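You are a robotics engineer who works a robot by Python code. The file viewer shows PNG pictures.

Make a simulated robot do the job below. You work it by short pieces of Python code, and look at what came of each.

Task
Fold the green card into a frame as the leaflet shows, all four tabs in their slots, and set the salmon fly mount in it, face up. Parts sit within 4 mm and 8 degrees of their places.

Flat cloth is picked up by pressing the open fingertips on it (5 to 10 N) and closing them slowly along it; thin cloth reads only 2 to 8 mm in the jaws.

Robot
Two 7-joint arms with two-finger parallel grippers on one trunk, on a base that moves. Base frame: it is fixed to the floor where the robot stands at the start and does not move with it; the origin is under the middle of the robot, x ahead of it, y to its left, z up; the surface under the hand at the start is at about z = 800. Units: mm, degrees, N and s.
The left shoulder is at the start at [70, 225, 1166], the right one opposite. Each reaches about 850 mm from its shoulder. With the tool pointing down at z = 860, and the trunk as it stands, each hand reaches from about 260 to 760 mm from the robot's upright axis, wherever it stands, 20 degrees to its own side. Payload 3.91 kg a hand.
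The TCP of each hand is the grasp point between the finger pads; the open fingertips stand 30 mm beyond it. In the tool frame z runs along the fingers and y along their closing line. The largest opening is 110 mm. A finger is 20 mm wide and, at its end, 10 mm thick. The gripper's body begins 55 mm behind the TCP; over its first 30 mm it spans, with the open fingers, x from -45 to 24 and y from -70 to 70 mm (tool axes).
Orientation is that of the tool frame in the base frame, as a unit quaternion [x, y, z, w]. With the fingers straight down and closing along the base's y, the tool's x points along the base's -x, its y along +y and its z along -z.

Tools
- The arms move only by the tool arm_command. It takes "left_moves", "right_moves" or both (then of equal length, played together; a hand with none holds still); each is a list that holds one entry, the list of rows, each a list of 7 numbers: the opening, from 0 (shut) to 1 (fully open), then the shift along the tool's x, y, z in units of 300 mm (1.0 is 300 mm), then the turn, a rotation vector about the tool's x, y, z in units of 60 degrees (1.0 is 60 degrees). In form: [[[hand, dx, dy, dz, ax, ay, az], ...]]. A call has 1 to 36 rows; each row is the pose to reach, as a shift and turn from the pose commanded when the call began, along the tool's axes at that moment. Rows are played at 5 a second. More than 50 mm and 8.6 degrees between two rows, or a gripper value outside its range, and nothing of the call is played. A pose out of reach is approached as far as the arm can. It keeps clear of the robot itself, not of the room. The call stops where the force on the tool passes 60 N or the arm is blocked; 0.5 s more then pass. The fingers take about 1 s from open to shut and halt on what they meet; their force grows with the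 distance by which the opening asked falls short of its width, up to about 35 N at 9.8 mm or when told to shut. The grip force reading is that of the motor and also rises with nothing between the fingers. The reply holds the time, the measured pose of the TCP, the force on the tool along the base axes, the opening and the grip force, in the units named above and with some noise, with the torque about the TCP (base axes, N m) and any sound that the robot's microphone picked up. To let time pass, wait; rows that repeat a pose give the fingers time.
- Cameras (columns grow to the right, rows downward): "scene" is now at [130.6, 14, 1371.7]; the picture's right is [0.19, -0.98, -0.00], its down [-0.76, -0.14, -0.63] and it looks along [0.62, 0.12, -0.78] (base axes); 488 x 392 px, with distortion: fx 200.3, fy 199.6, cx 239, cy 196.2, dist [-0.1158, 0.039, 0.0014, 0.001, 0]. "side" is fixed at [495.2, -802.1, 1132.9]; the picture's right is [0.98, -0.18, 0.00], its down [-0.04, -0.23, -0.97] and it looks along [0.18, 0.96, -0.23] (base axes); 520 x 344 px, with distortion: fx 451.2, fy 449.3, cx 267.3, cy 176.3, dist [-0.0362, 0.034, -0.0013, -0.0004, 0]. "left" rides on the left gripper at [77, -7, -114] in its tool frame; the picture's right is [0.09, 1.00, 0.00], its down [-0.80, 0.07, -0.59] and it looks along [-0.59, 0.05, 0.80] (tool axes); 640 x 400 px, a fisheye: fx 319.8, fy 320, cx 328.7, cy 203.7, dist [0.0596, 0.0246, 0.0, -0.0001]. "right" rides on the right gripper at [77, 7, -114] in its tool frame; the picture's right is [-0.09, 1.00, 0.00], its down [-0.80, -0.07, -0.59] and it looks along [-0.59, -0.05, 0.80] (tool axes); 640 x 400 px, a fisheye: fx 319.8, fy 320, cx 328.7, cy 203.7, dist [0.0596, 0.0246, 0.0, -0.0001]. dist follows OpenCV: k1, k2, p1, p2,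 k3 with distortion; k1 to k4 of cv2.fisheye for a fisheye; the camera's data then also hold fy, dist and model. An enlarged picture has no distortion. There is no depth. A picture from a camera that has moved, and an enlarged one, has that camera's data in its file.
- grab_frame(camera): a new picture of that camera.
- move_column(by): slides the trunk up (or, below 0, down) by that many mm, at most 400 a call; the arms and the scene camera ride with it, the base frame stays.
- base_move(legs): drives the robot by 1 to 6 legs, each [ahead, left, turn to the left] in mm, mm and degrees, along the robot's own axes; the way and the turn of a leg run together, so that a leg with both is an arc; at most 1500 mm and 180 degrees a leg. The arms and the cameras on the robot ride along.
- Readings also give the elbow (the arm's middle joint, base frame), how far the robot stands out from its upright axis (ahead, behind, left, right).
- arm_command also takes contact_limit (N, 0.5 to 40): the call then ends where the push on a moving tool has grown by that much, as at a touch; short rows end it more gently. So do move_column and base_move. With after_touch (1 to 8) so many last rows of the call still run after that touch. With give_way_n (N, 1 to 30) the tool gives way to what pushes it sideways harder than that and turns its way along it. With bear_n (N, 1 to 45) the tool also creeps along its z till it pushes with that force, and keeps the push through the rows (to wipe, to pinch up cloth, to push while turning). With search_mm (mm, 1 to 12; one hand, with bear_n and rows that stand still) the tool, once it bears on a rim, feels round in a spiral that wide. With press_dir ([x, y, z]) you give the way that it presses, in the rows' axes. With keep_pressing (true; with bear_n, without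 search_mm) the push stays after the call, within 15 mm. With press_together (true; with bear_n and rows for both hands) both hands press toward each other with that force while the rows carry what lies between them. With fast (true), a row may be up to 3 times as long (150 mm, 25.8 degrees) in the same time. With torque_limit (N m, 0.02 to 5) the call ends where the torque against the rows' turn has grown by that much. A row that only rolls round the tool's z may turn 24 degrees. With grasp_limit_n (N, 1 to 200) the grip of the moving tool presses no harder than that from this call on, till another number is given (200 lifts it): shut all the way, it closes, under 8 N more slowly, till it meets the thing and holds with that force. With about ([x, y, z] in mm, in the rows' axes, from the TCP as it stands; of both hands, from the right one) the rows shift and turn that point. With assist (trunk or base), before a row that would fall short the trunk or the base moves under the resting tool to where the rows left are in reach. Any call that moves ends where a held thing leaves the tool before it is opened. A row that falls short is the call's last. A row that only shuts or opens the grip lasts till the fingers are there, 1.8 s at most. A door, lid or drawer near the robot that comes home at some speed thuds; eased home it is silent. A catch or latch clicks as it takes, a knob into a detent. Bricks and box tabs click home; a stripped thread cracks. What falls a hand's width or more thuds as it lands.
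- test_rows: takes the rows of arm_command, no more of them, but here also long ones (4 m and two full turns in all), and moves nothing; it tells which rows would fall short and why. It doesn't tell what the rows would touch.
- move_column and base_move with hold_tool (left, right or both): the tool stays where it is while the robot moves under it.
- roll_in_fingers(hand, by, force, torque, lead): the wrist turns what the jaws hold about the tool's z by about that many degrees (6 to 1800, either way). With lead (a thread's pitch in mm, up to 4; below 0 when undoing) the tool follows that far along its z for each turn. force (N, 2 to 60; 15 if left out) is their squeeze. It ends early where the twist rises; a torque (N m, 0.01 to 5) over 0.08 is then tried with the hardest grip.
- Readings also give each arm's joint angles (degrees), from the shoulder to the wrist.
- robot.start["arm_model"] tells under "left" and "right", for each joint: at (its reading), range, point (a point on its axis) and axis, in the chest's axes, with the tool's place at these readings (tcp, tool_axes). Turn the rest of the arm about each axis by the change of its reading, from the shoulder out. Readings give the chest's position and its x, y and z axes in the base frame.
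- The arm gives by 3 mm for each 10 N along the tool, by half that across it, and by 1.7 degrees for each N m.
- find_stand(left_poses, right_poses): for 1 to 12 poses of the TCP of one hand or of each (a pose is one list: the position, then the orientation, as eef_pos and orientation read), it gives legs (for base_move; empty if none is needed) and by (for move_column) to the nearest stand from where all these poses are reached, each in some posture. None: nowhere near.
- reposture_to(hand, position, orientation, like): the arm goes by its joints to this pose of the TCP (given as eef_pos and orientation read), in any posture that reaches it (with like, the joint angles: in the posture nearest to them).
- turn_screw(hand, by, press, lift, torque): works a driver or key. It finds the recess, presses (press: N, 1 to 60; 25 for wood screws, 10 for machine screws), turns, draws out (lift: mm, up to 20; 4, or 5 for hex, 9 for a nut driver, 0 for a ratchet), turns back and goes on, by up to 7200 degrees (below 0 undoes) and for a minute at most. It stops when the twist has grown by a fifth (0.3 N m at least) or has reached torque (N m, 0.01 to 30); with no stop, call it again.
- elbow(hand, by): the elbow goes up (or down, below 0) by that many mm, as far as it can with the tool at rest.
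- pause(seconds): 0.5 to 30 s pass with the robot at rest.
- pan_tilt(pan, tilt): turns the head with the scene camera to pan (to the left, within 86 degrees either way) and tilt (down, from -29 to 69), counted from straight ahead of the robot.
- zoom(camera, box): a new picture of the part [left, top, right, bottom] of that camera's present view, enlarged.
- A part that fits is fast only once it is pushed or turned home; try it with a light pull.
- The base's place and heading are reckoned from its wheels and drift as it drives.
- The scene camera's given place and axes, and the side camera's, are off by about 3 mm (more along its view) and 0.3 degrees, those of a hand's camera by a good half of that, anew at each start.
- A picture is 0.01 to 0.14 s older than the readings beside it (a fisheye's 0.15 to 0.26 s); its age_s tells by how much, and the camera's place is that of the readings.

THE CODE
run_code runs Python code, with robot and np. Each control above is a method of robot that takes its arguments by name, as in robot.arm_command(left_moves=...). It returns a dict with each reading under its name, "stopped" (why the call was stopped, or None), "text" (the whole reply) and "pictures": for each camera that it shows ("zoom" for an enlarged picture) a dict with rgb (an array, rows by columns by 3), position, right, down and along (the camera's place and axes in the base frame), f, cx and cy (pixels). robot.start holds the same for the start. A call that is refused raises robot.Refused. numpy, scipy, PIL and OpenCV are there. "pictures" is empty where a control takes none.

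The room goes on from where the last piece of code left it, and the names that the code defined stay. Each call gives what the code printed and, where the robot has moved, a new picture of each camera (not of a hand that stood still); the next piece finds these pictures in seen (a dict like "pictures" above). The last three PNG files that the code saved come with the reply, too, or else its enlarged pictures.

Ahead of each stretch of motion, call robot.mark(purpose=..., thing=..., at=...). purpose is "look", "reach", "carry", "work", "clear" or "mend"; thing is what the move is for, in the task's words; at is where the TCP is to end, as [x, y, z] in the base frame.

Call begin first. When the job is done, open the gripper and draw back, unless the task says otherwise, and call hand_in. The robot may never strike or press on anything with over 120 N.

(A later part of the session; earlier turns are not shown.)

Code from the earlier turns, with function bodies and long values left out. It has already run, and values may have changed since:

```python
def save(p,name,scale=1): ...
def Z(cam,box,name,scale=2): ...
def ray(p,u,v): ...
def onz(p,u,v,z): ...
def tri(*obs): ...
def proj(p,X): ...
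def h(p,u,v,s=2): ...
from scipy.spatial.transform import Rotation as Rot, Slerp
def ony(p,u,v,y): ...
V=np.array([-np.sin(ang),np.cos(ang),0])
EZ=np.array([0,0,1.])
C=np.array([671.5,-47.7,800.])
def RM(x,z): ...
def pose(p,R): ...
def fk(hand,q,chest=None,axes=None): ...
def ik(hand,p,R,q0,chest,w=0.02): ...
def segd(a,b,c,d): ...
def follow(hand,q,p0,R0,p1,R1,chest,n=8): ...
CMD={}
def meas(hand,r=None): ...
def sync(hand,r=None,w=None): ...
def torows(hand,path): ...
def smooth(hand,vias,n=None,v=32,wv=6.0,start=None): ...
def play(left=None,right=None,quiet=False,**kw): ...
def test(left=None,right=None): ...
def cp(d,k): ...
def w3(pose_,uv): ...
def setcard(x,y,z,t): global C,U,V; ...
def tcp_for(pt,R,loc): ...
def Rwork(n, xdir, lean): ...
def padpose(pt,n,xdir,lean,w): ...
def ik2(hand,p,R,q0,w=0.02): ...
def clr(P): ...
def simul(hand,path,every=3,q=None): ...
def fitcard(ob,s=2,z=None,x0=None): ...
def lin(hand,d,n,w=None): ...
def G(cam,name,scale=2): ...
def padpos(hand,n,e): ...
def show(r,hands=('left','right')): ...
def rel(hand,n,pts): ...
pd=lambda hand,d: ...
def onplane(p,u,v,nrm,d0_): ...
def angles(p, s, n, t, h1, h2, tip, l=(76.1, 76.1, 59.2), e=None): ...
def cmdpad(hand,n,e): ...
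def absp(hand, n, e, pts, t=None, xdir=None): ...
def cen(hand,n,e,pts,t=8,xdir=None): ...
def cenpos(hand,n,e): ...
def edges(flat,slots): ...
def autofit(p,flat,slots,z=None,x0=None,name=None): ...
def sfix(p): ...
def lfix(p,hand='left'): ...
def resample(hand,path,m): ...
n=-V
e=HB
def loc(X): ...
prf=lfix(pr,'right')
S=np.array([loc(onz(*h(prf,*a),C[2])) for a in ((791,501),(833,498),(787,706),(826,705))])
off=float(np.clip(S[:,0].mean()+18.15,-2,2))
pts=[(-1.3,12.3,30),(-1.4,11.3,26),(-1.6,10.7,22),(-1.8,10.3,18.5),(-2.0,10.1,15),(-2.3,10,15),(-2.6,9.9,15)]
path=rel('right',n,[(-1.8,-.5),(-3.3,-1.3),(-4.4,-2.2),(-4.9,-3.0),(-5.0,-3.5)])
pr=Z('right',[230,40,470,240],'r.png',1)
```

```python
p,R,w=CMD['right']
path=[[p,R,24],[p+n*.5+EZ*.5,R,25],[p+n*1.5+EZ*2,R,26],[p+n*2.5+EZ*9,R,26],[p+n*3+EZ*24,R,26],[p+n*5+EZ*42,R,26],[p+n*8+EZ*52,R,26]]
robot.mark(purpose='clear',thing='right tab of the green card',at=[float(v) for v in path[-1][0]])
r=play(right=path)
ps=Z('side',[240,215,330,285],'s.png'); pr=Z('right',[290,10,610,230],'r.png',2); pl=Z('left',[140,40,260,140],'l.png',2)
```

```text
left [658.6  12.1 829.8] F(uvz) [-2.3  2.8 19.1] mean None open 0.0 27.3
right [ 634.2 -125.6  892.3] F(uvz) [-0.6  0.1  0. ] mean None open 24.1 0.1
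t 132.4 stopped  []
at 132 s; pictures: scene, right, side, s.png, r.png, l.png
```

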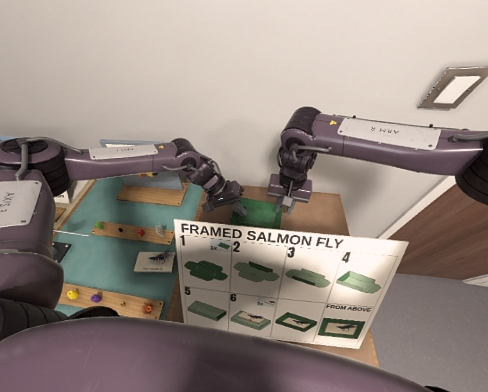

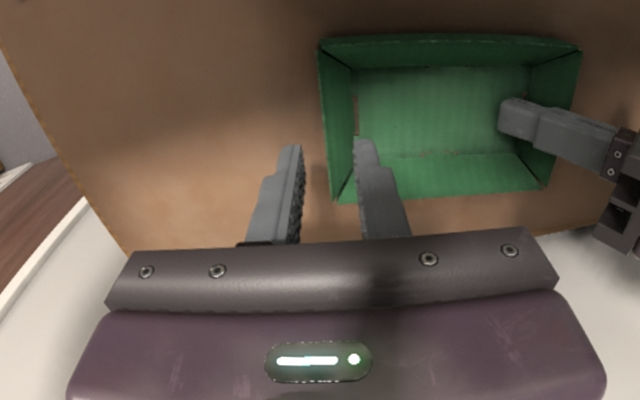

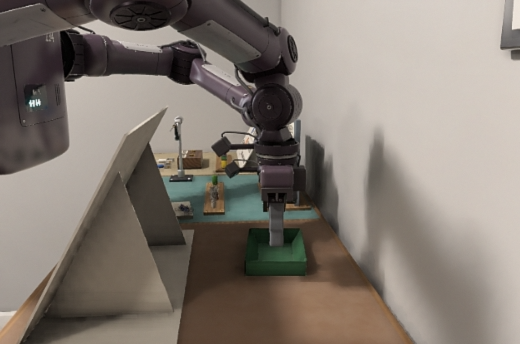

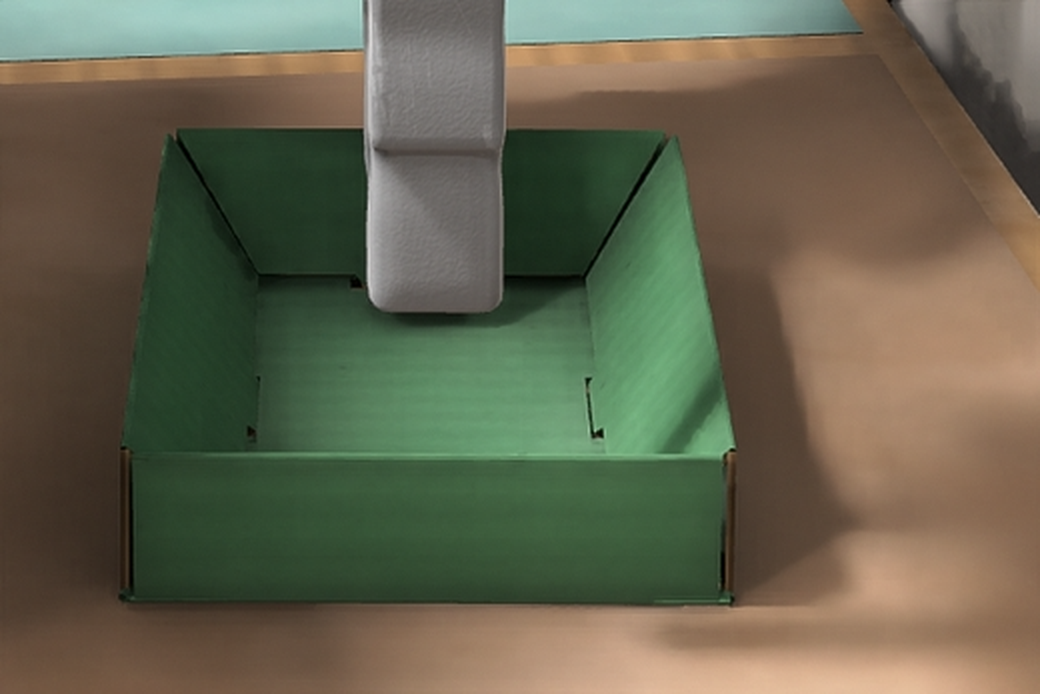

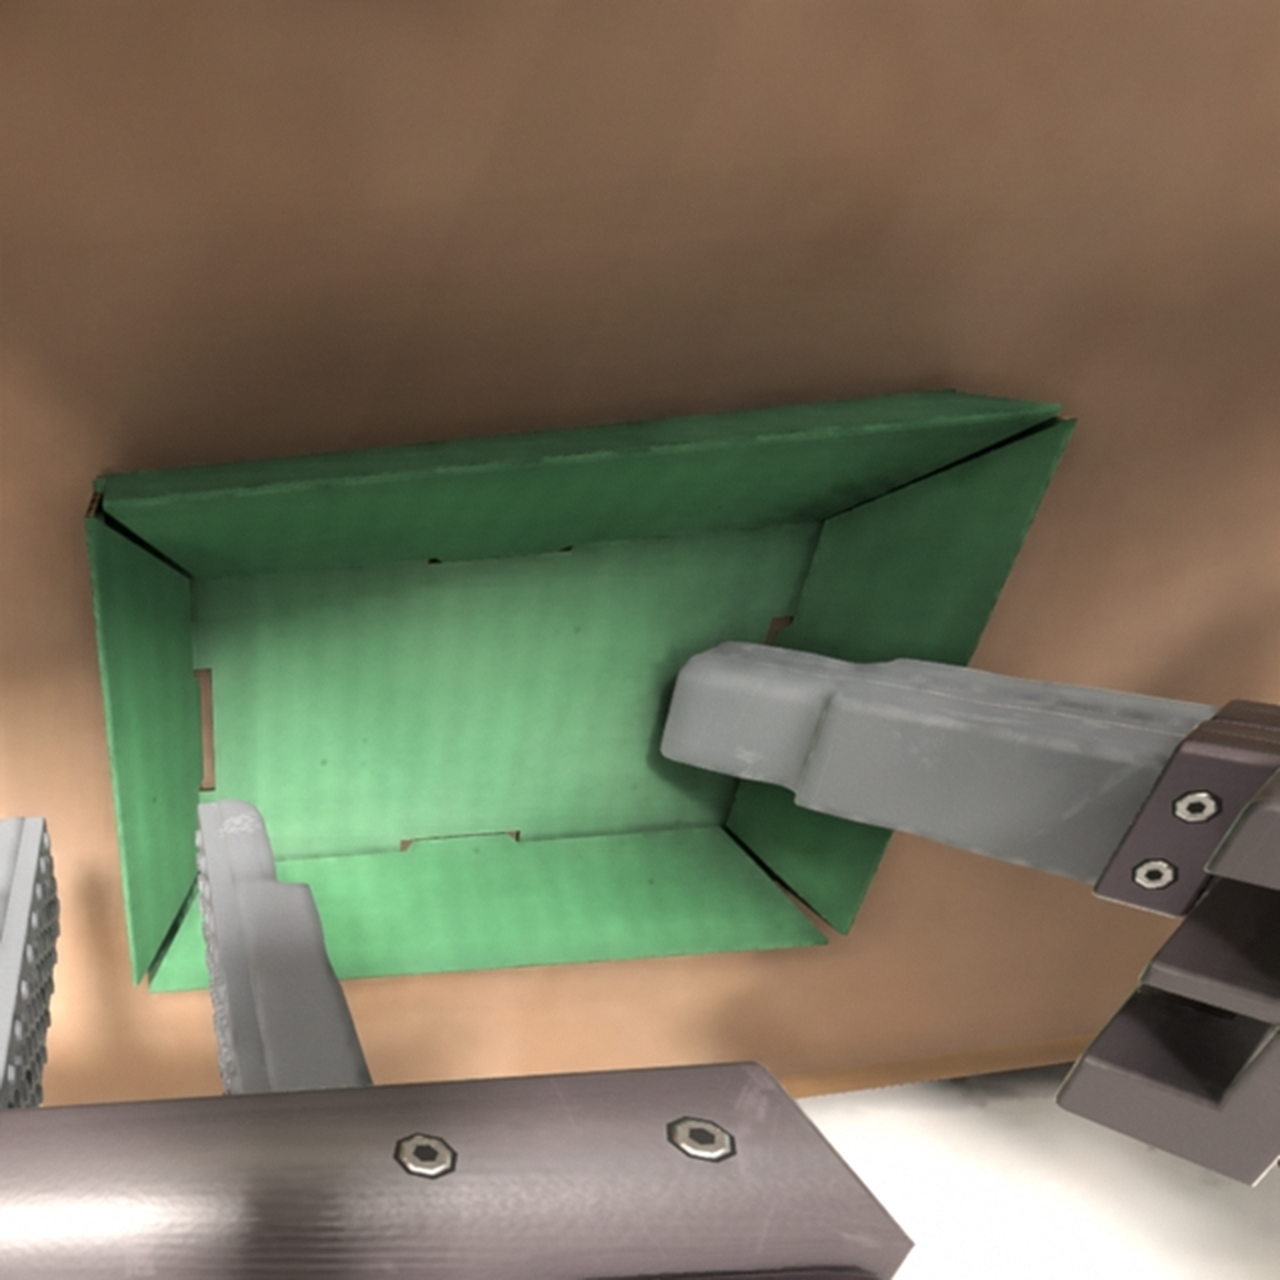

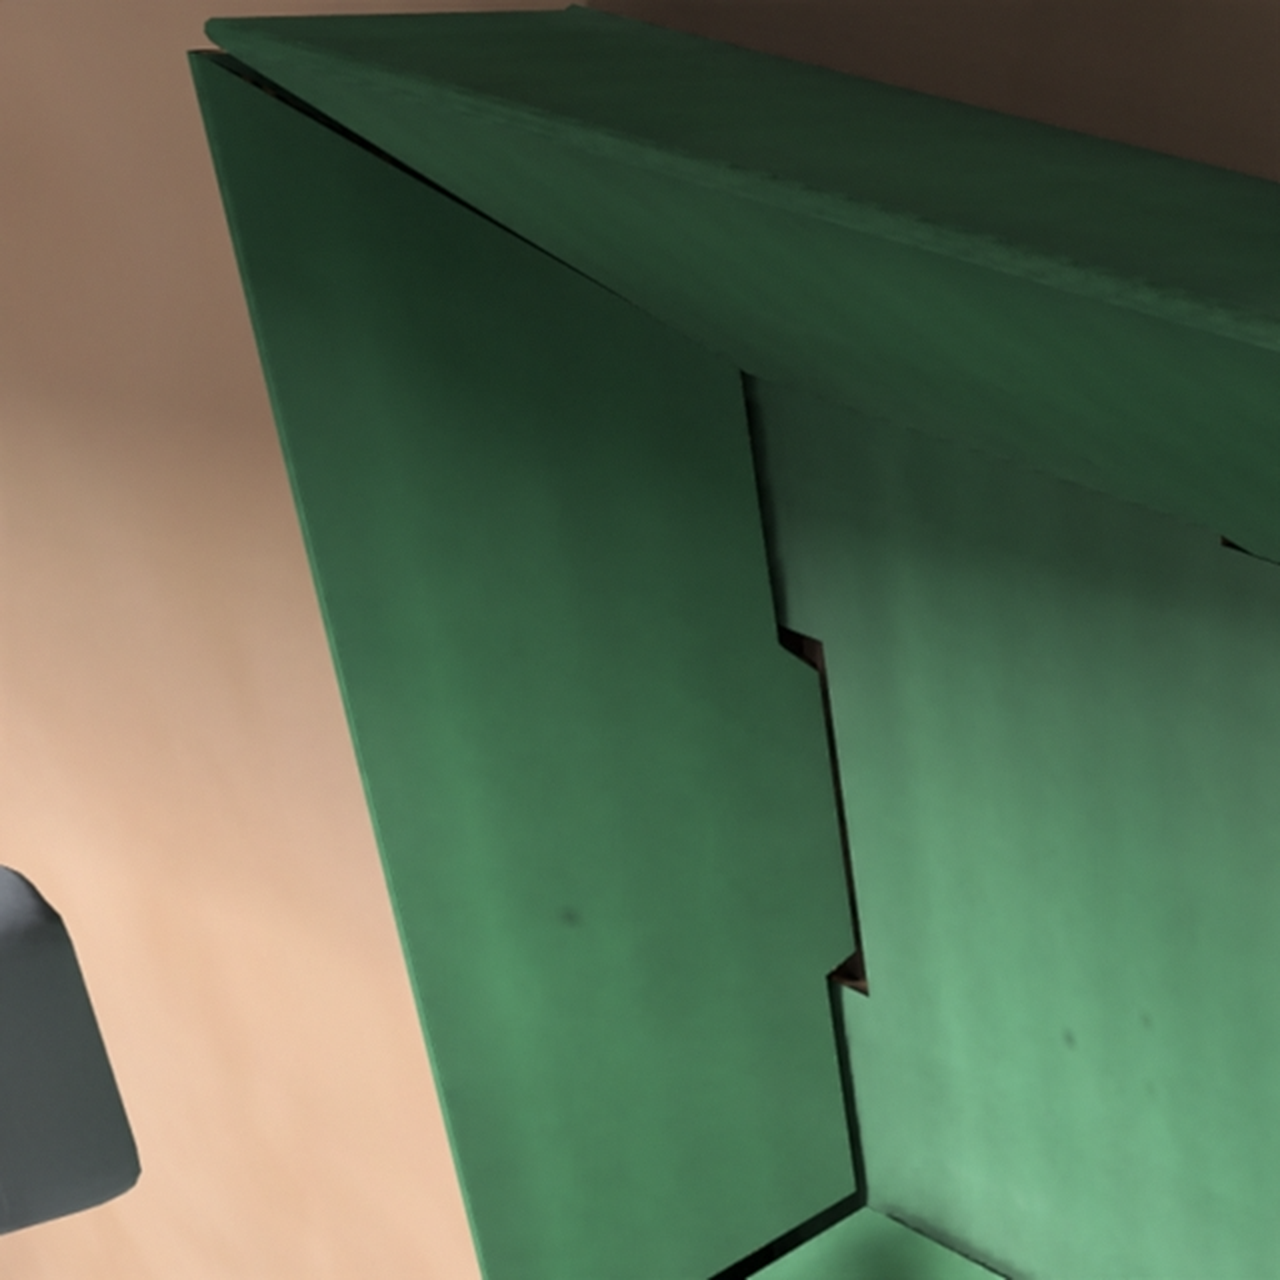

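```python
pm=Z('scene',[105,210,205,310],'m.png',2); pq=Z('scene',[220,280,380,360],'q.png',2); psm=Z('side',[150,160,240,230],'sm.png',2)
print(pm['rgb'].shape, psm['rgb'].shape, pm['position'])
```

```text
(392, 488, 3) (347, 520, 3) [ 271.8   -6.7 1372.5]
at 132 s; pictures: m.png, q.png, sm.png
```

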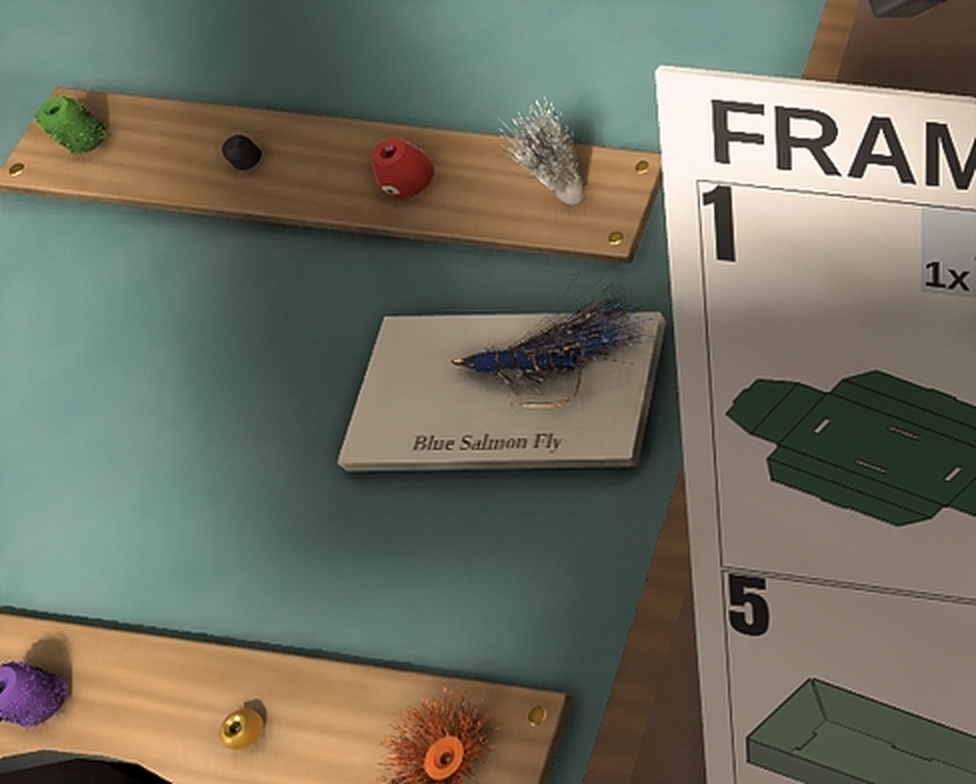

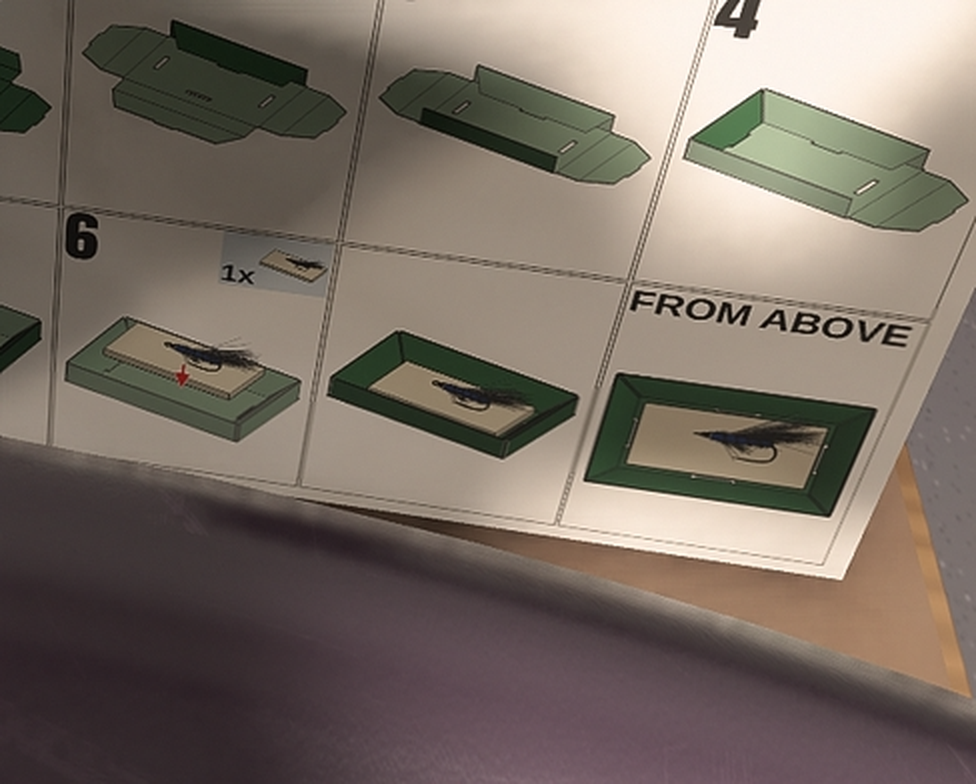

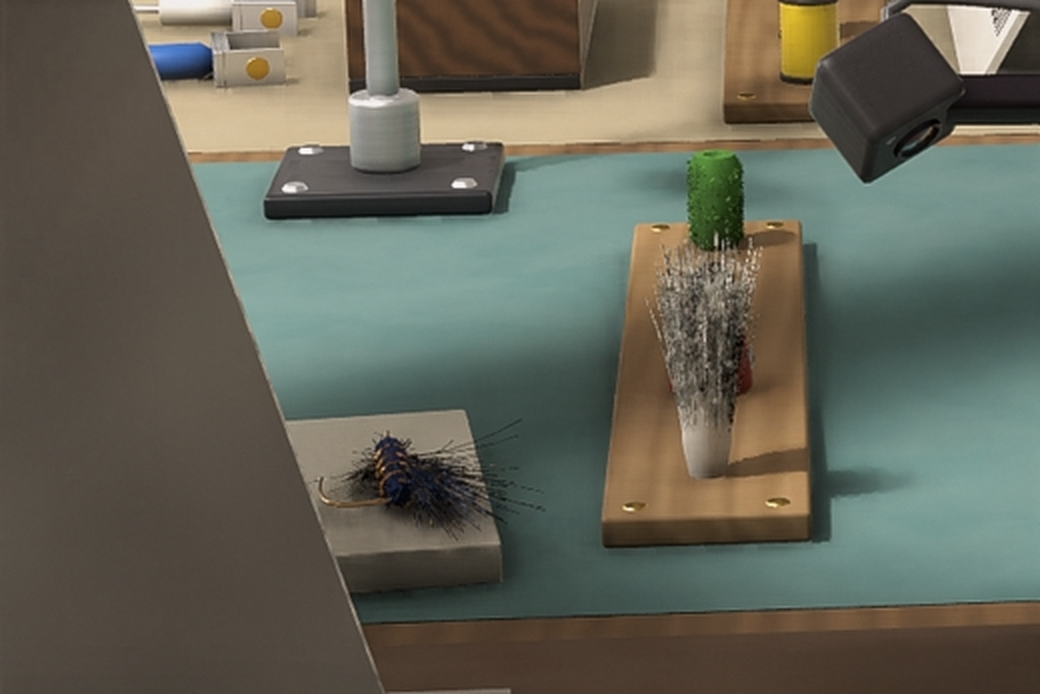

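```python
psmf=sfix(psm)
for a,b in (((385,316),(464,409)),((663,313),(501,546))):
    print(tri(h(pm,*a),h(psmf,*b)))
MC=np.array([onz(*h(pm,*a),809) for a in ((385,316),(663,313),(636,460),(338,463))]); print(MC, MC.mean(0))
d=(MC[0]-MC[1]+MC[3]-MC[2])/2; print(np.linalg.norm(d),np.degrees(np.arctan2(d[1],d[0])), np.linalg.norm(MC[0]-MC[3]),np.linalg.norm(MC[1]-MC[2]))
X=ony(*h(psmf,501,546),MC[1][1]); X2=ony(*h(psmf,502,582),MC[1][1]); print(X,X2)
print('rack',onz(*h(pm,630,260),808),onz(*h(pm,0,188),808),'brush',onz(*h(pm,572,195),808), ony(*h(psmf,710,240),255))
print('leaflet corner',onz(*h(pm,657,68),1065))
sync('left',w=0)
pL,RL,_=CMD['left']
for sgn in (1,-1):
    MV=d/np.linalg.norm(d); Rm=RM(sgn*MV,-EZ)
    sl=Slerp([0,1],Rot.from_matrix([RL,Rm]))
    vias=[(pL+EZ*14,RL,0),(pL+EZ*50+V*8,sl(.08).as_matrix(),10),(np.array([610,130,925]),sl(.45).as_matrix(),50),(np.array([535,235,925]),sl(.8).as_matrix(),76),(np.r_[MC.mean(0)[:2],885],Rm,76)]
    path=smooth('left',vias,v=30,wv=7)
    print(sgn,len(path)); q=simul('left',path,3)
    try: test(left=path)
    except Exception as ex: print(ex)
    simul('left',[[np.array([560,200,925]),Rm,60],[np.array([630,60,900]),RM(sgn*V,-EZ),60],[C+EZ*36,RM(sgn*V,-EZ),60]],1,q)
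```

```text
(array([497.3, 307.9, 810. ]), [1.2, 1.2])
(array([504. , 195.2, 809.6]), [1.3, 1.3])
[[496.4 308.  809. ]
 [502.8 195.  809. ]
 [444.1 190.7 809. ]
 [437.9 304.2 809. ]] [470.3 249.5 809. ]
113.43008756429559 93.18645516450806 58.654199216230275 58.826477010377396
[505.1 195.  810.2] [505.  195.  801.5]
rack [525.6 215.  808. ] [546.3 497.  808. ] brush [554.2 248.  808. ] [558.7 255.  865.6]
leaflet corner [ 461.4  120.9 1065. ]
1 15
left 2 [660.  19. 879.] err 0.0 [  95.   44. -109.   94.  -48.   25.  139.] j5 [ 663.  149. 1104.] clr 188 cam 157
left 5 [629.  95. 920.] err 0.0 [ 109.   51. -115.  103.  -61.   29.  117.] j5 [ 639.  180. 1164.] clr 190 cam 145
left 8 [579. 187. 925.] err 0.0 [ 119.   63. -122.  115.  -73.   23.   91.] j5 [ 591.  228. 1182.] clr 165 cam 187
left 11 [513. 243. 917.] err 0.0 [ 126.   78. -126.  132.  -84.   10.   73.] j5 [ 517.  253. 1181.] clr 143 cam 215
left 14 [470. 249. 885.] err 0.0 [ 126.   84. -132.  141.  -84.   -2.   68.] j5 [ 473.  251. 1150.] clr 129 cam 217
every row is in reach
left 0 [560 200 925] err 0.0 [ 123.   61. -124.  125.  -78.   10.   72.] j5 [ 547.  195. 1189.] clr 125 cam 186
left 1 [630  60 900] err 0.0 [ 111.   30. -118.  102.  -70.   14.   68.] j5 [ 612.   56. 1163.] clr 171 cam 187
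left 2 [648. -48. 838.] err 0.0 [ 101.    9. -118.   81.  -65.   14.   70.] j5 [ 629.  -51. 1100.] clr 153 cam 229
-1 17
left 2 [660.  19. 877.] err 0.0 [  93.   47. -106.   98.  -47.   20.  152.] j5 [ 652.  156. 1100.] clr 182 cam 147
left 5 [638.  78. 916.] err 0.0 [ 83.  58. -83. 109. -67.   8. 172.] j5 [ 615.  194. 1153.] clr 169 cam 96
left 8 [597. 154. 925.] err 43.2 [ 35.  66. -27. 117. -84.   1. 172.] j5 [ 577.  285. 1149.] clr 169 cam 65
left 11 [548. 227. 925.] err 85.3 [-27.  63.  35. 129. -84.  -2. 172.] j5 [ 487.  367. 1132.] clr 203 cam 66
left 14 [486. 249. 897.] err 107.5 [-41.  24.  44. 144. -84. -34. 172.] j5 [ 368.  356. 1056.] clr 203 cam 64
left 16 [470. 249. 885.] err 32.9 [ -22.   -7.   17.  144.   -0. -115.   84.] j5 [ 398.  237. 1010.] clr 128 cam 71
left hand would fall short: row 7, 8, 9, 10, 11, 12, 13, 14, 15, 16, 17 (row 7: joint 5, 7 at its end (1 is at the shoulder); short by 10.0 mm and 3.0 degrees; another posture of the arm reaches the last pose; with assist the robot looks for a place from which the rows are in reach)
left 0 [560 200 925] err 52.8 [  -8.   -1.    6.  139.   -0. -115.   95.] j5 [ 450.  204. 1035.] clr 83 cam 102
left 1 [630  60 900] err 37.3 [  11.   -3.  -13.  115.   -0. -115.  100.] j5 [ 544.   94. 1026.] clr 78 cam 165
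left 2 [648. -48. 838.] err 0.0 [  23.   -9.  -23.   90.    2. -114.  110.] j5 [590. -13. 997.] clr 115 cam 212
at 132 s; pictures: scene, side
```

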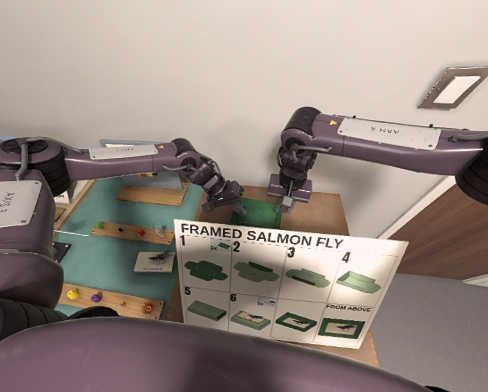

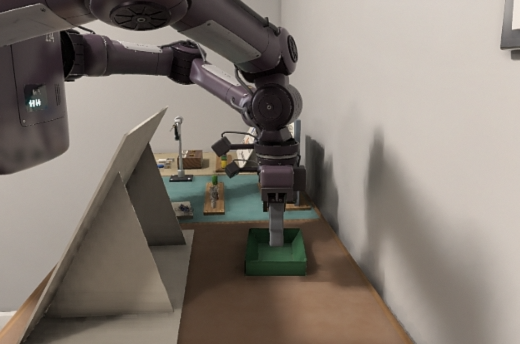

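```python
Rm=RM(MV,-EZ); sl=Slerp([0,1],Rot.from_matrix([RL,Rm])); M0=MC.mean(0)
pre=[[pL+EZ*5,RL,0],[pL+EZ*14,RL,0]]
vias=[(pL+EZ*55+V*8,sl(.08).as_matrix(),4),(np.array([610,130,930]),sl(.45).as_matrix(),50),(np.array([535,235,930]),sl(.85).as_matrix(),78),(np.r_[M0[:2]+[10,0],912],Rm,78),(np.r_[M0[:2],888],Rm,78)]
pathL=pre+smooth('left',vias,v=30,wv=6.5,start=pre[-1])
pR,RR,_=CMD['right']
pathR=smooth('right',[(pR+n*115+EZ*35,RR,40)],n=8)
q=simul('left',pathL,3); simul('right',pathR,4); test(left=pathL,right=pathR)
q,er,P=ik2('left',np.r_[M0[:2],835],Rm,q); print(q,er); print(P)
pv=Z('side',[140,100,230,190],'v.png',2); pvf=sfix(pv)
st=robot.start['pictures']['scene']; save(st,'st.png',2)
```

```text
left 2 [659.  13. 850.] err 0.0 [  90.   44. -109.   94.  -44.   23.  142.] j5 [ 660.  152. 1070.] clr 180 cam 171
left 5 [654.  39. 903.] err 0.0 [ 101.   45. -111.   96.  -54.   28.  132.] j5 [ 661.  152. 1136.] clr 198 cam 146
left 8 [612. 126. 930.] err 0.0 [ 113.   55. -117.  107.  -66.   28.  108.] j5 [ 624.  195. 1179.] clr 178 cam 153
left 11 [570. 202. 930.] err 0.0 [ 122.   65. -123.  118.  -77.   21.   85.] j5 [ 579.  232. 1190.] clr 160 cam 196
left 14 [497. 247. 921.] err 0.0 [ 139.   79. -138.  137.  -84.    9.   70.] j5 [ 493.  248. 1186.] clr 135 cam 213
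left 17 [470. 249. 888.] err 0.0 [ 141.   82. -146.  142.  -82.   -1.   68.] j5 [ 471.  250. 1153.] clr 129 cam 216
right 3 [ 622. -183.  909.] err 0.0 [ 106.   27. -110.   94.  -76.   13.  159.] j5 [ 607. -174. 1172.] clr 160 cam 103
right 7 [ 611. -240.  926.] err 0.0 [ 109.   36. -112.   98.  -78.   14.  153.] j5 [ 596. -229. 1189.] clr 167 cam 93
every row is in reach
[ 127.4   79.2 -147.   137.5  -71.4  -10.    64.7] 0.003659004211082738
[[ 234.8  141.4 1164.5]
 [ 244.8  210.7 1164.4]
 [ 270.7  296.3 1174.7]
 [ 349.3  491.3 1191.6]
 [ 481.7  255.8 1098.8]
 [ 470.2  249.5 1025. ]
 [ 470.2  249.5  970. ]
 [ 470.3  249.5  835. ]]
at 132 s; pictures: scene, side, v.png, st.png
```

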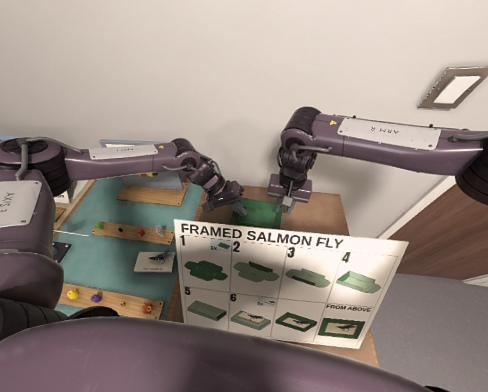

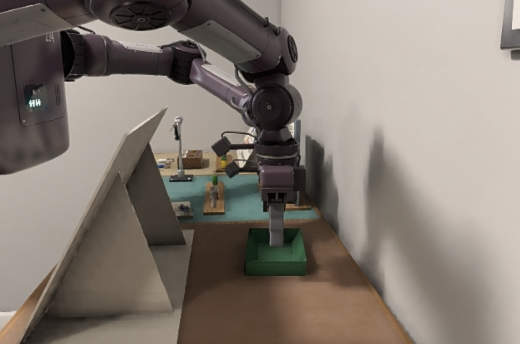

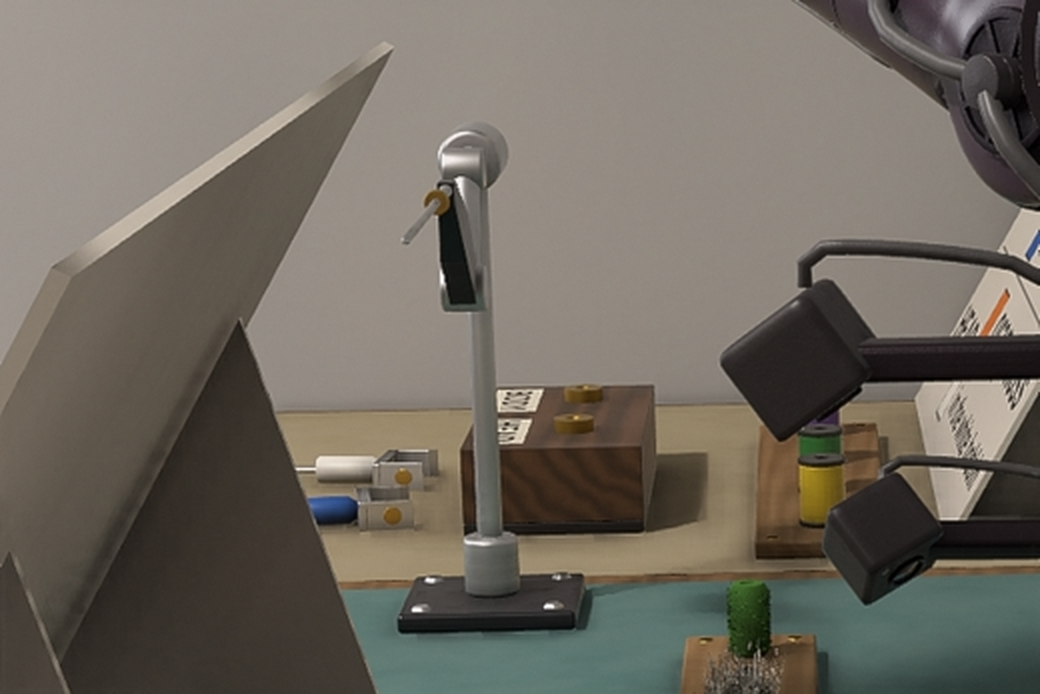

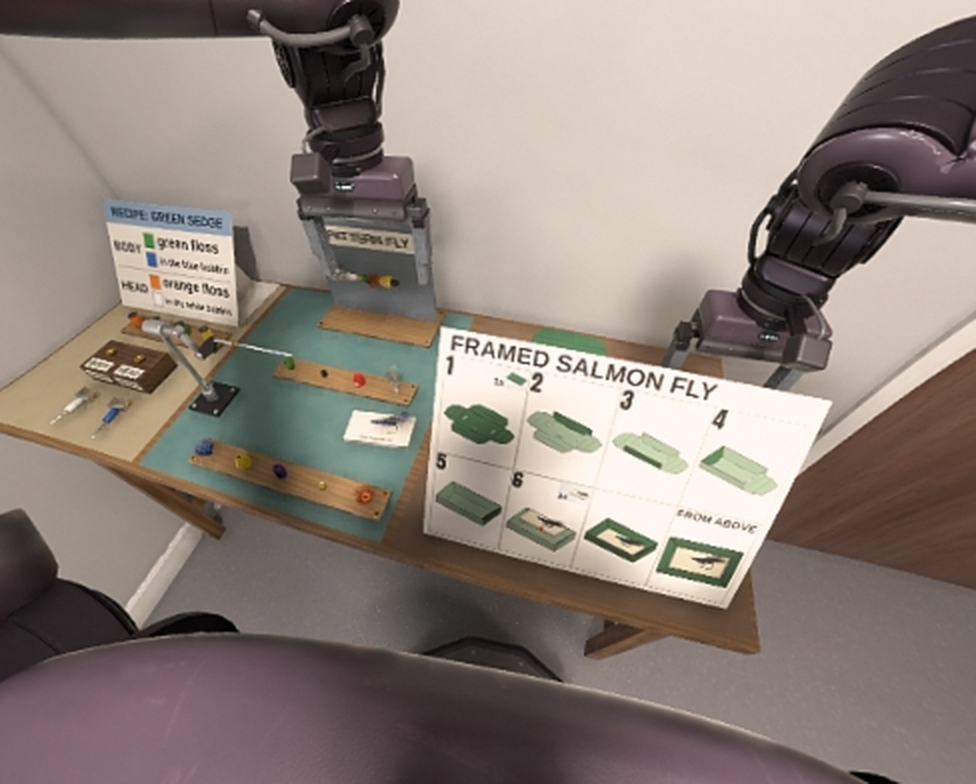

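```python
print('needle',tri(h(st,291,356),h(pvf,404,240)), 'root',tri(h(st,222,342),h(pvf,437,201)))
pp,RR_=meas('right')
for a in ((720,360),(822,280),(780,440),(803,250)):
    X=onplane(*h(pvf,*a),RR_[:,1],(pp+RR_@[77,7,-114])@RR_[:,1]); print(RR_.T@(X-pp))
pv2=Z('scene',[20,200,140,296],'v2.png',2)
```

```text
needle (array([457.1, 342. , 983.8]), [1.5, 1.5]) root (array([465.9, 463.9, 982.1]), [0.8, 0.8])
[ 103.3    7.  -124.2]
[  82.2    7.  -140.6]
[  91.6    7.  -107.7]
[  85.9    7.  -146.6]
at 132 s; pictures: v2.png
```

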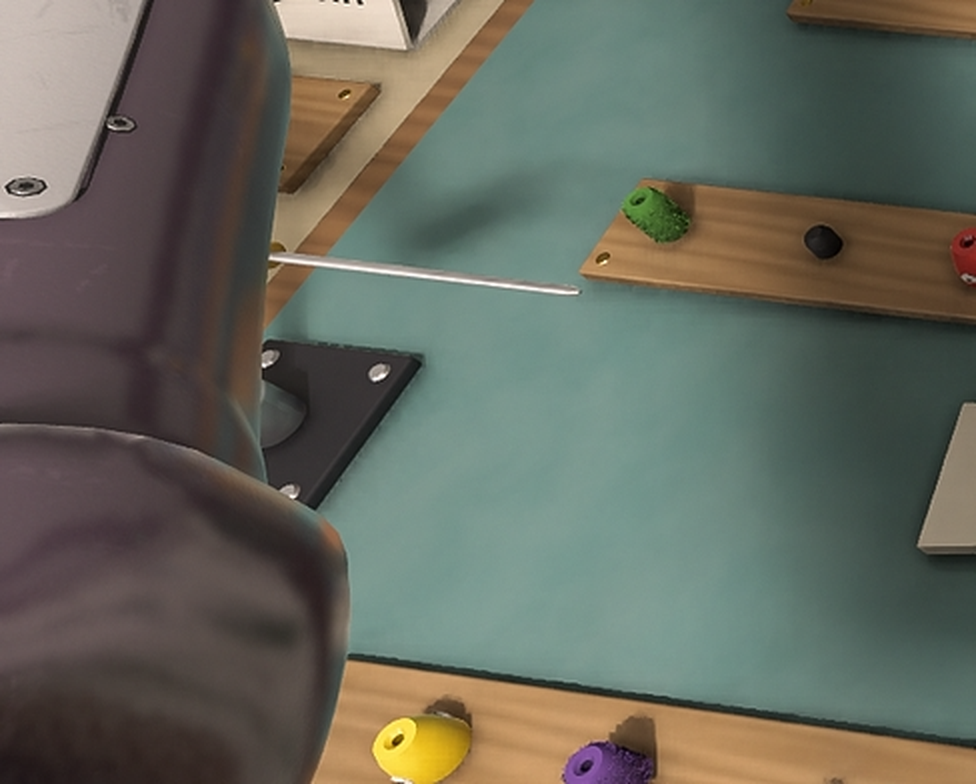

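```python
print('needle',tri(h(pv2,580,291),h(pvf,404,240)))
NT=np.array([457.5,341,984.]); NR=np.array([466,464,982.])
poly=np.array([(104,-124),(88,-148),(80,-149),(40,-140),(40,-115),(66,-115),(89,-103)],float)
pp_=np.vstack([np.linspace(poly[i],poly[(i+1)%len(poly)],10) for i in range(len(poly))])
CAMP=np.array([[x,y,z] for x,z in pp_ for y in np.linspace(-30,16,13)])
def nclr(p,R):
    X=p+CAMP@R.T; dd=NR-NT; t=np.clip((X-NT)@dd/(dd@dd),0,1)
    return np.linalg.norm(X-NT-t[:,None]*dd,axis=1).min()-1.5
def pclr(hand,path,start=None):
    K=[start or CMD[hand]]+path; out=[]
    for a,b in zip(K,K[1:]):
        s_=Slerp([0,1],Rot.from_matrix([a[1],b[1]]))
        out.append(min(nclr(a[0]+(b[0]-a[0])*t,s_(t).as_matrix()) for t in (.25,.5,.75,1)))
    return np.round(out)
yawR=lambda a:Rot.from_euler('z',a,degrees=True).as_matrix()@Rm
MU=np.cross(MV,EZ)
Rh=yawR(-10); sl=Slerp([0,1],Rot.from_matrix([RL,Rh]))
ph=np.r_[(M0-MV*27)[:2],893]
vias=[(pL+EZ*55+V*8,sl(.08).as_matrix(),4),(np.array([610,122,930]),sl(.45).as_matrix(),50),(np.array([535,205,932]),sl(.88).as_matrix(),78),(ph+[11,-1,22],Rh,78),(ph,Rh,78)]
pathL=pre+smooth('left',vias,v=30,wv=6.5,start=pre[-1])
print(pclr('left',pathL)); q=simul('left',pathL,2)
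g=np.r_[(M0-MV*6)[:2],835]
dn=smooth('left',[(np.r_[(M0-MV*25)[:2],860],yawR(-8),78),(np.r_[(M0-MV*14)[:2],845],yawR(-2),78),(g,Rm,78)],v=9,start=pathL[-1])
print(pclr('left',dn,pathL[-1])); simul('left',dn,3,q); test(left=pathL,right=pathR)
```

```text
needle (array([457.2, 339.6, 984.5]), [1.2, 1.2])
[253. 252. 251. 249. 242. 227. 205. 182. 163. 147. 131. 117. 105.  92.  78.  54.  40.  30.  27.]
left 1 [659.  12. 844.] err 0.0 [  90.   44. -109.   93.  -43.   22.  143.] j5 [ 660.  153. 1063.] clr 179 cam 174
left 3 [660.  15. 867.] err 0.0 [  93.   44. -109.   94.  -46.   24.  141.] j5 [ 662.  150. 1089.] clr 184 cam 163
left 5 [656.  36. 902.] err 0.0 [ 101.   44. -111.   95.  -53.   29.  131.] j5 [ 663.  151. 1133.] clr 198 cam 150
left 7 [631.  86. 924.] err 0.0 [ 109.   49. -115.  102.  -61.   30.  115.] j5 [ 644.  173. 1166.] clr 194 cam 147
left 9 [604. 130. 930.] err 0.0 [ 115.   54. -119.  108.  -67.   28.  100.] j5 [ 619.  191. 1181.] clr 172 cam 161
left 11 [581. 164. 931.] err 0.0 [ 120.   58. -122.  115.  -72.   24.   87.] j5 [ 592.  200. 1189.] clr 154 cam 177
left 13 [552. 194. 932.] err 0.0 [ 125.   63. -125.  124.  -77.   18.   75.] j5 [ 555.  209. 1194.] clr 132 cam 187
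left 15 [500. 218. 924.] err 0.0 [ 129.   72. -126.  137.  -82.   10.   67.] j5 [ 494.  218. 1188.] clr 107 cam 187
left 17 [474. 222. 898.] err 0.0 [ 126.   76. -129.  143.  -81.    2.   65.] j5 [ 471.  222. 1163.] clr 102 cam 188
left 18 [472. 223. 893.] err 0.0 [ 125.   76. -130.  143.  -80.    1.   65.] j5 [ 471.  222. 1158.] clr 102 cam 189
[26. 21. 16. 11.  9.  9.  8.  8.  8.]
left 2 [472. 223. 873.] err 0.0 [ 122.   75. -132.  141.  -77.   -3.   65.] j5 [ 476.  225. 1138.] clr 103 cam 195
left 5 [471. 231. 850.] err 0.0 [ 119.   76. -135.  139.  -74.   -8.   66.] j5 [ 481.  235. 1114.] clr 112 cam 211
left 8 [471. 244. 835.] err 0.0 [ 118.   79. -136.  137.  -73.  -11.   66.] j5 [ 483.  250. 1099.] clr 126 cam 228
every row is in reach
at 132 s; pictures: scene, side
```

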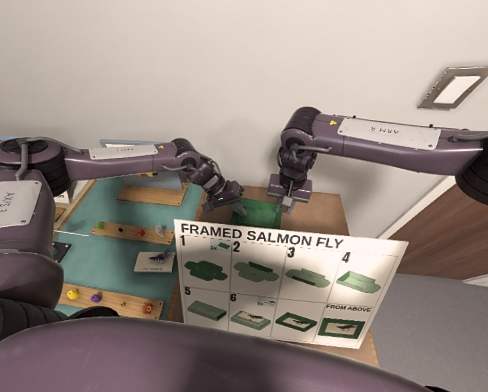

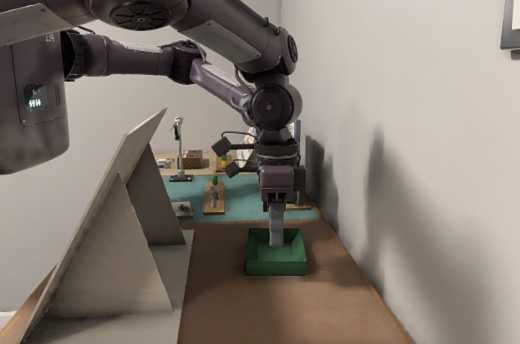

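```python
tl=np.radians(2.5)
Rm=Rot.from_rotvec(MU*tl).as_matrix()@RM(MV,-EZ); print(Rm[:,2].round(3).tolist())
assert Rm[:,2]@MV>0
Rh=yawR(-8); sl=Slerp([0,1],Rot.from_matrix([RL,Rh]))
ph=np.r_[(M0-MV*23)[:2],891]
vias=[(pL+EZ*55+V*8,sl(.08).as_matrix(),4),(np.array([610,122,930]),sl(.45).as_matrix(),50),(np.array([535,208,932]),sl(.88).as_matrix(),78),(ph+[11,-1,22],Rh,78),(ph,Rh,78)]
pathL=pre+smooth('left',vias,v=30,wv=6.5,start=pre[-1])
c=pclr('left',pathL); print(c); q=simul('left',pathL,6); assert c.min()>20
robot.mark(purpose='reach',thing='salmon fly mount',at=[float(v) for v in g])
r=play(left=pathL,right=pathR)
print(meas('left')[0]-ph, np.degrees(Rot.from_matrix(meas('left')[1]@Rh.T).as_rotvec()), r['left_joint angles'])
pl=G('left','l.png'); pr=G('right','r.png'); ps=Z('side',[120,90,330,290],'s.png')
```

```text
[-0.002, 0.044, -0.999]
[253. 252. 252. 249. 243. 228. 207. 184. 164. 150. 134. 120. 107.  93.  79.  56.  42.  33.  30.]
left 5 [656.  36. 902.] err 0.0 [ 101.   44. -111.   95.  -53.   29.  131.] j5 [ 663.  149. 1134.] clr 198 cam 149
left 11 [580. 166. 931.] err 0.0 [ 121.   57. -123.  115.  -73.   24.   88.] j5 [ 592.  195. 1190.] clr 153 cam 174
left 17 [473. 226. 896.] err 0.0 [ 126.   73. -130.  143.  -82.    1.   69.] j5 [ 471.  215. 1161.] clr 98 cam 186
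left 18 [472. 227. 891.] err 0.0 [ 125.   73. -131.  143.  -81.   -0.   69.] j5 [ 471.  215. 1156.] clr 98 cam 187
left [470.2 225.6 883.1] F(uvz) [ 0.4 -0.2  0. ] mean None open 78.4 0.0
right [ 611.4 -236.   925.1] F(uvz) [ 0.4 -0.8  0. ] mean None open 39.3 0.1
t 137.2 stopped  []
[-1.4 -0.9 -7.9] [0.7 0.1 0.2] [126.0, 71.6, -133.7, 142.9, -79.0, -1.8, 70.7]
at 137 s; pictures: scene, right, left, side, l.png, r.png, s.png
```

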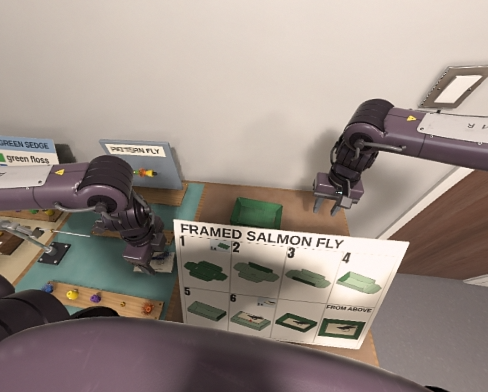

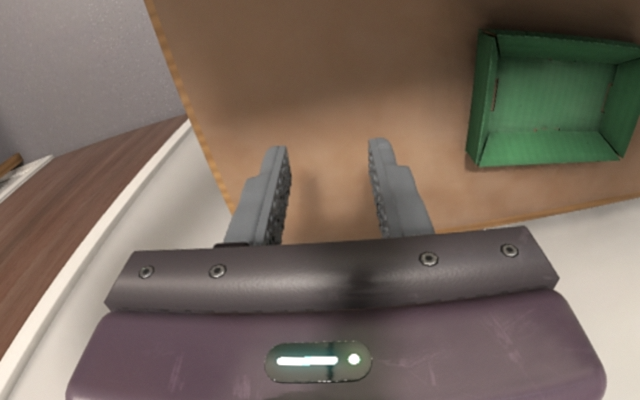

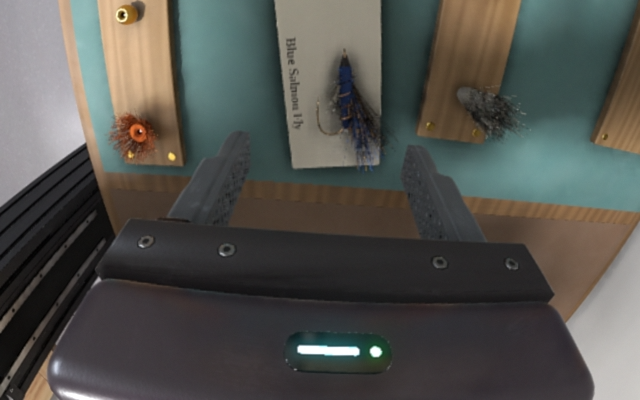

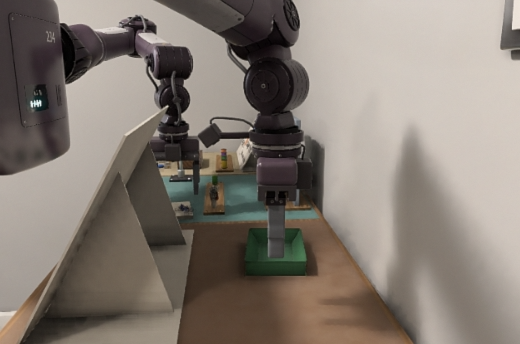

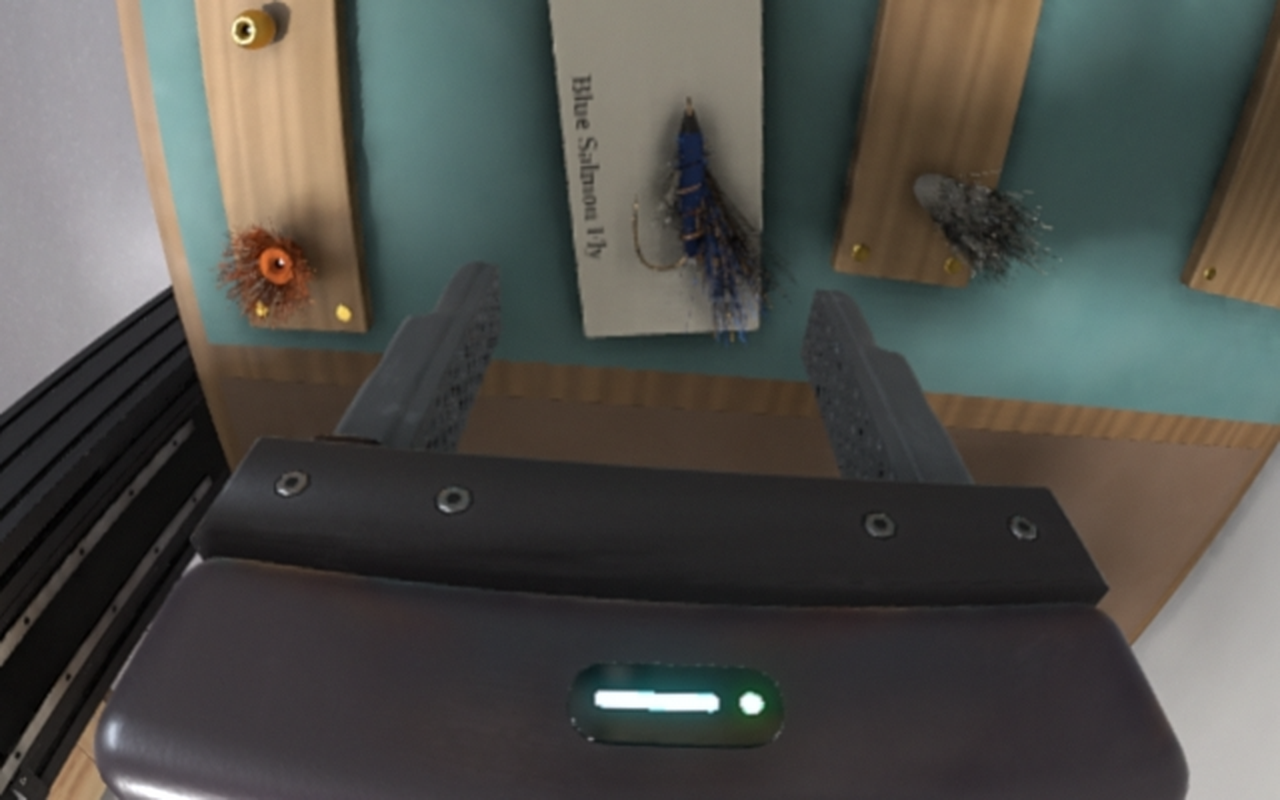

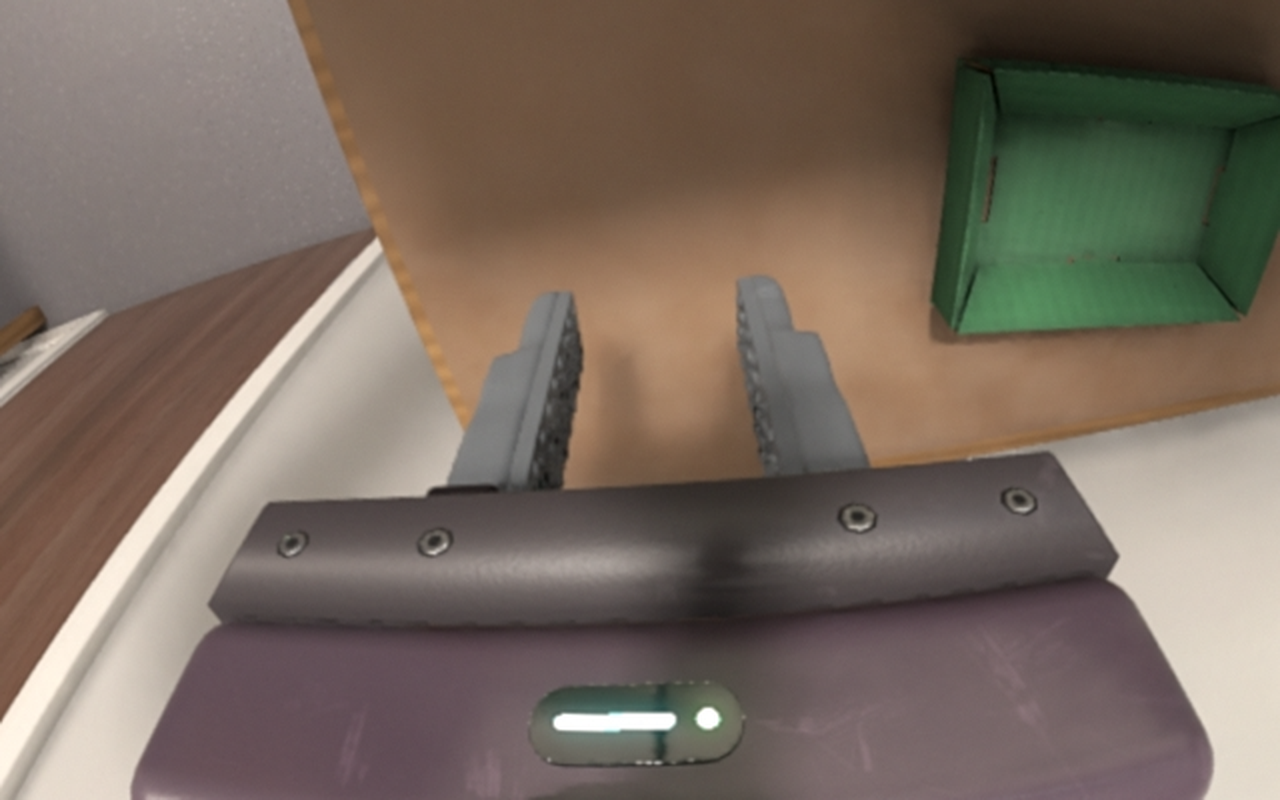

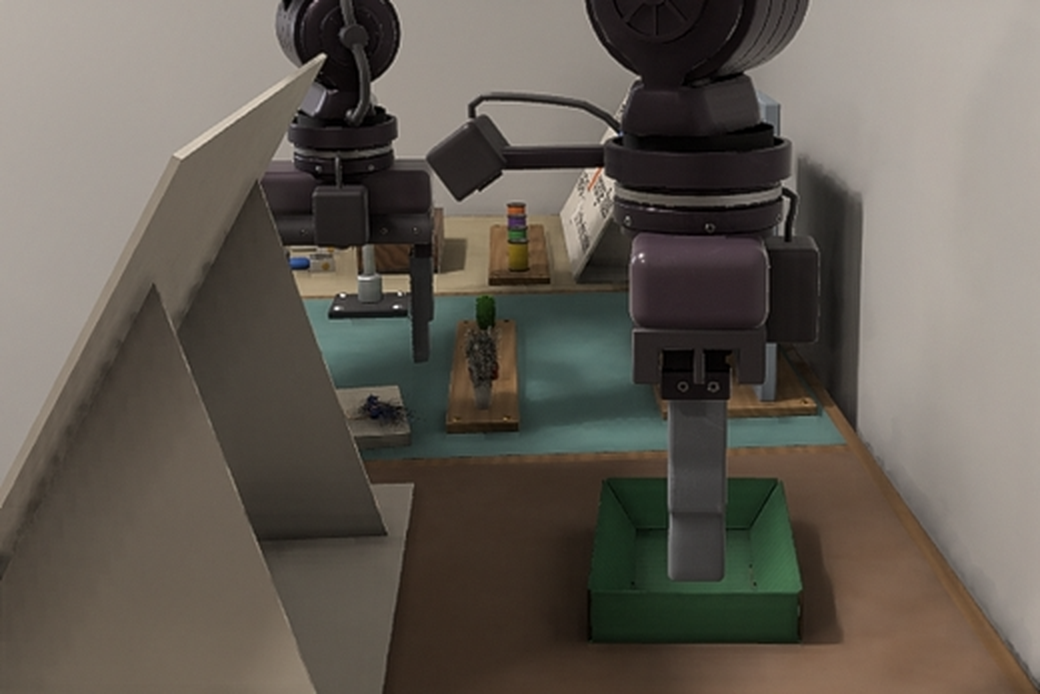

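```python
sync('left',w=78)
pz=Z('left',[230,0,430,190],'l.png',2); pzf=lfix(pz,'left'); plf=lfix(pl,'left')
for z in (806,808,810):
    Q=np.array([onz(*h(plf,*a),z) for a in ((586,337),(759,330),(549.5,2),(762,2))]); print(z,Q.round(1).tolist(),np.linalg.norm(Q[0]-Q[1]).round(1),((Q[3]-Q[2])@MU).round(1))
pv2=Z('scene',[60,200,180,296],'v2.png',2); psm=Z('side',[150,160,240,230],'sm.png',2)
```

```text
806 [[446.9, 194.4, 806.0], [506.2, 197.6, 806.0], [440.3, 301.9, 806.0], [500.2, 302.2, 806.0]] 59.5 59.8
808 [[447.1, 195.4, 808.0], [505.9, 198.5, 808.0], [440.6, 301.8, 808.0], [499.9, 302.2, 808.0]] 58.8 59.2
810 [[447.3, 196.4, 810.0], [505.5, 199.5, 810.0], [441.0, 301.7, 810.0], [499.6, 302.1, 810.0]] 58.2 58.6
at 137 s; pictures: l.png, v2.png, sm.png
```

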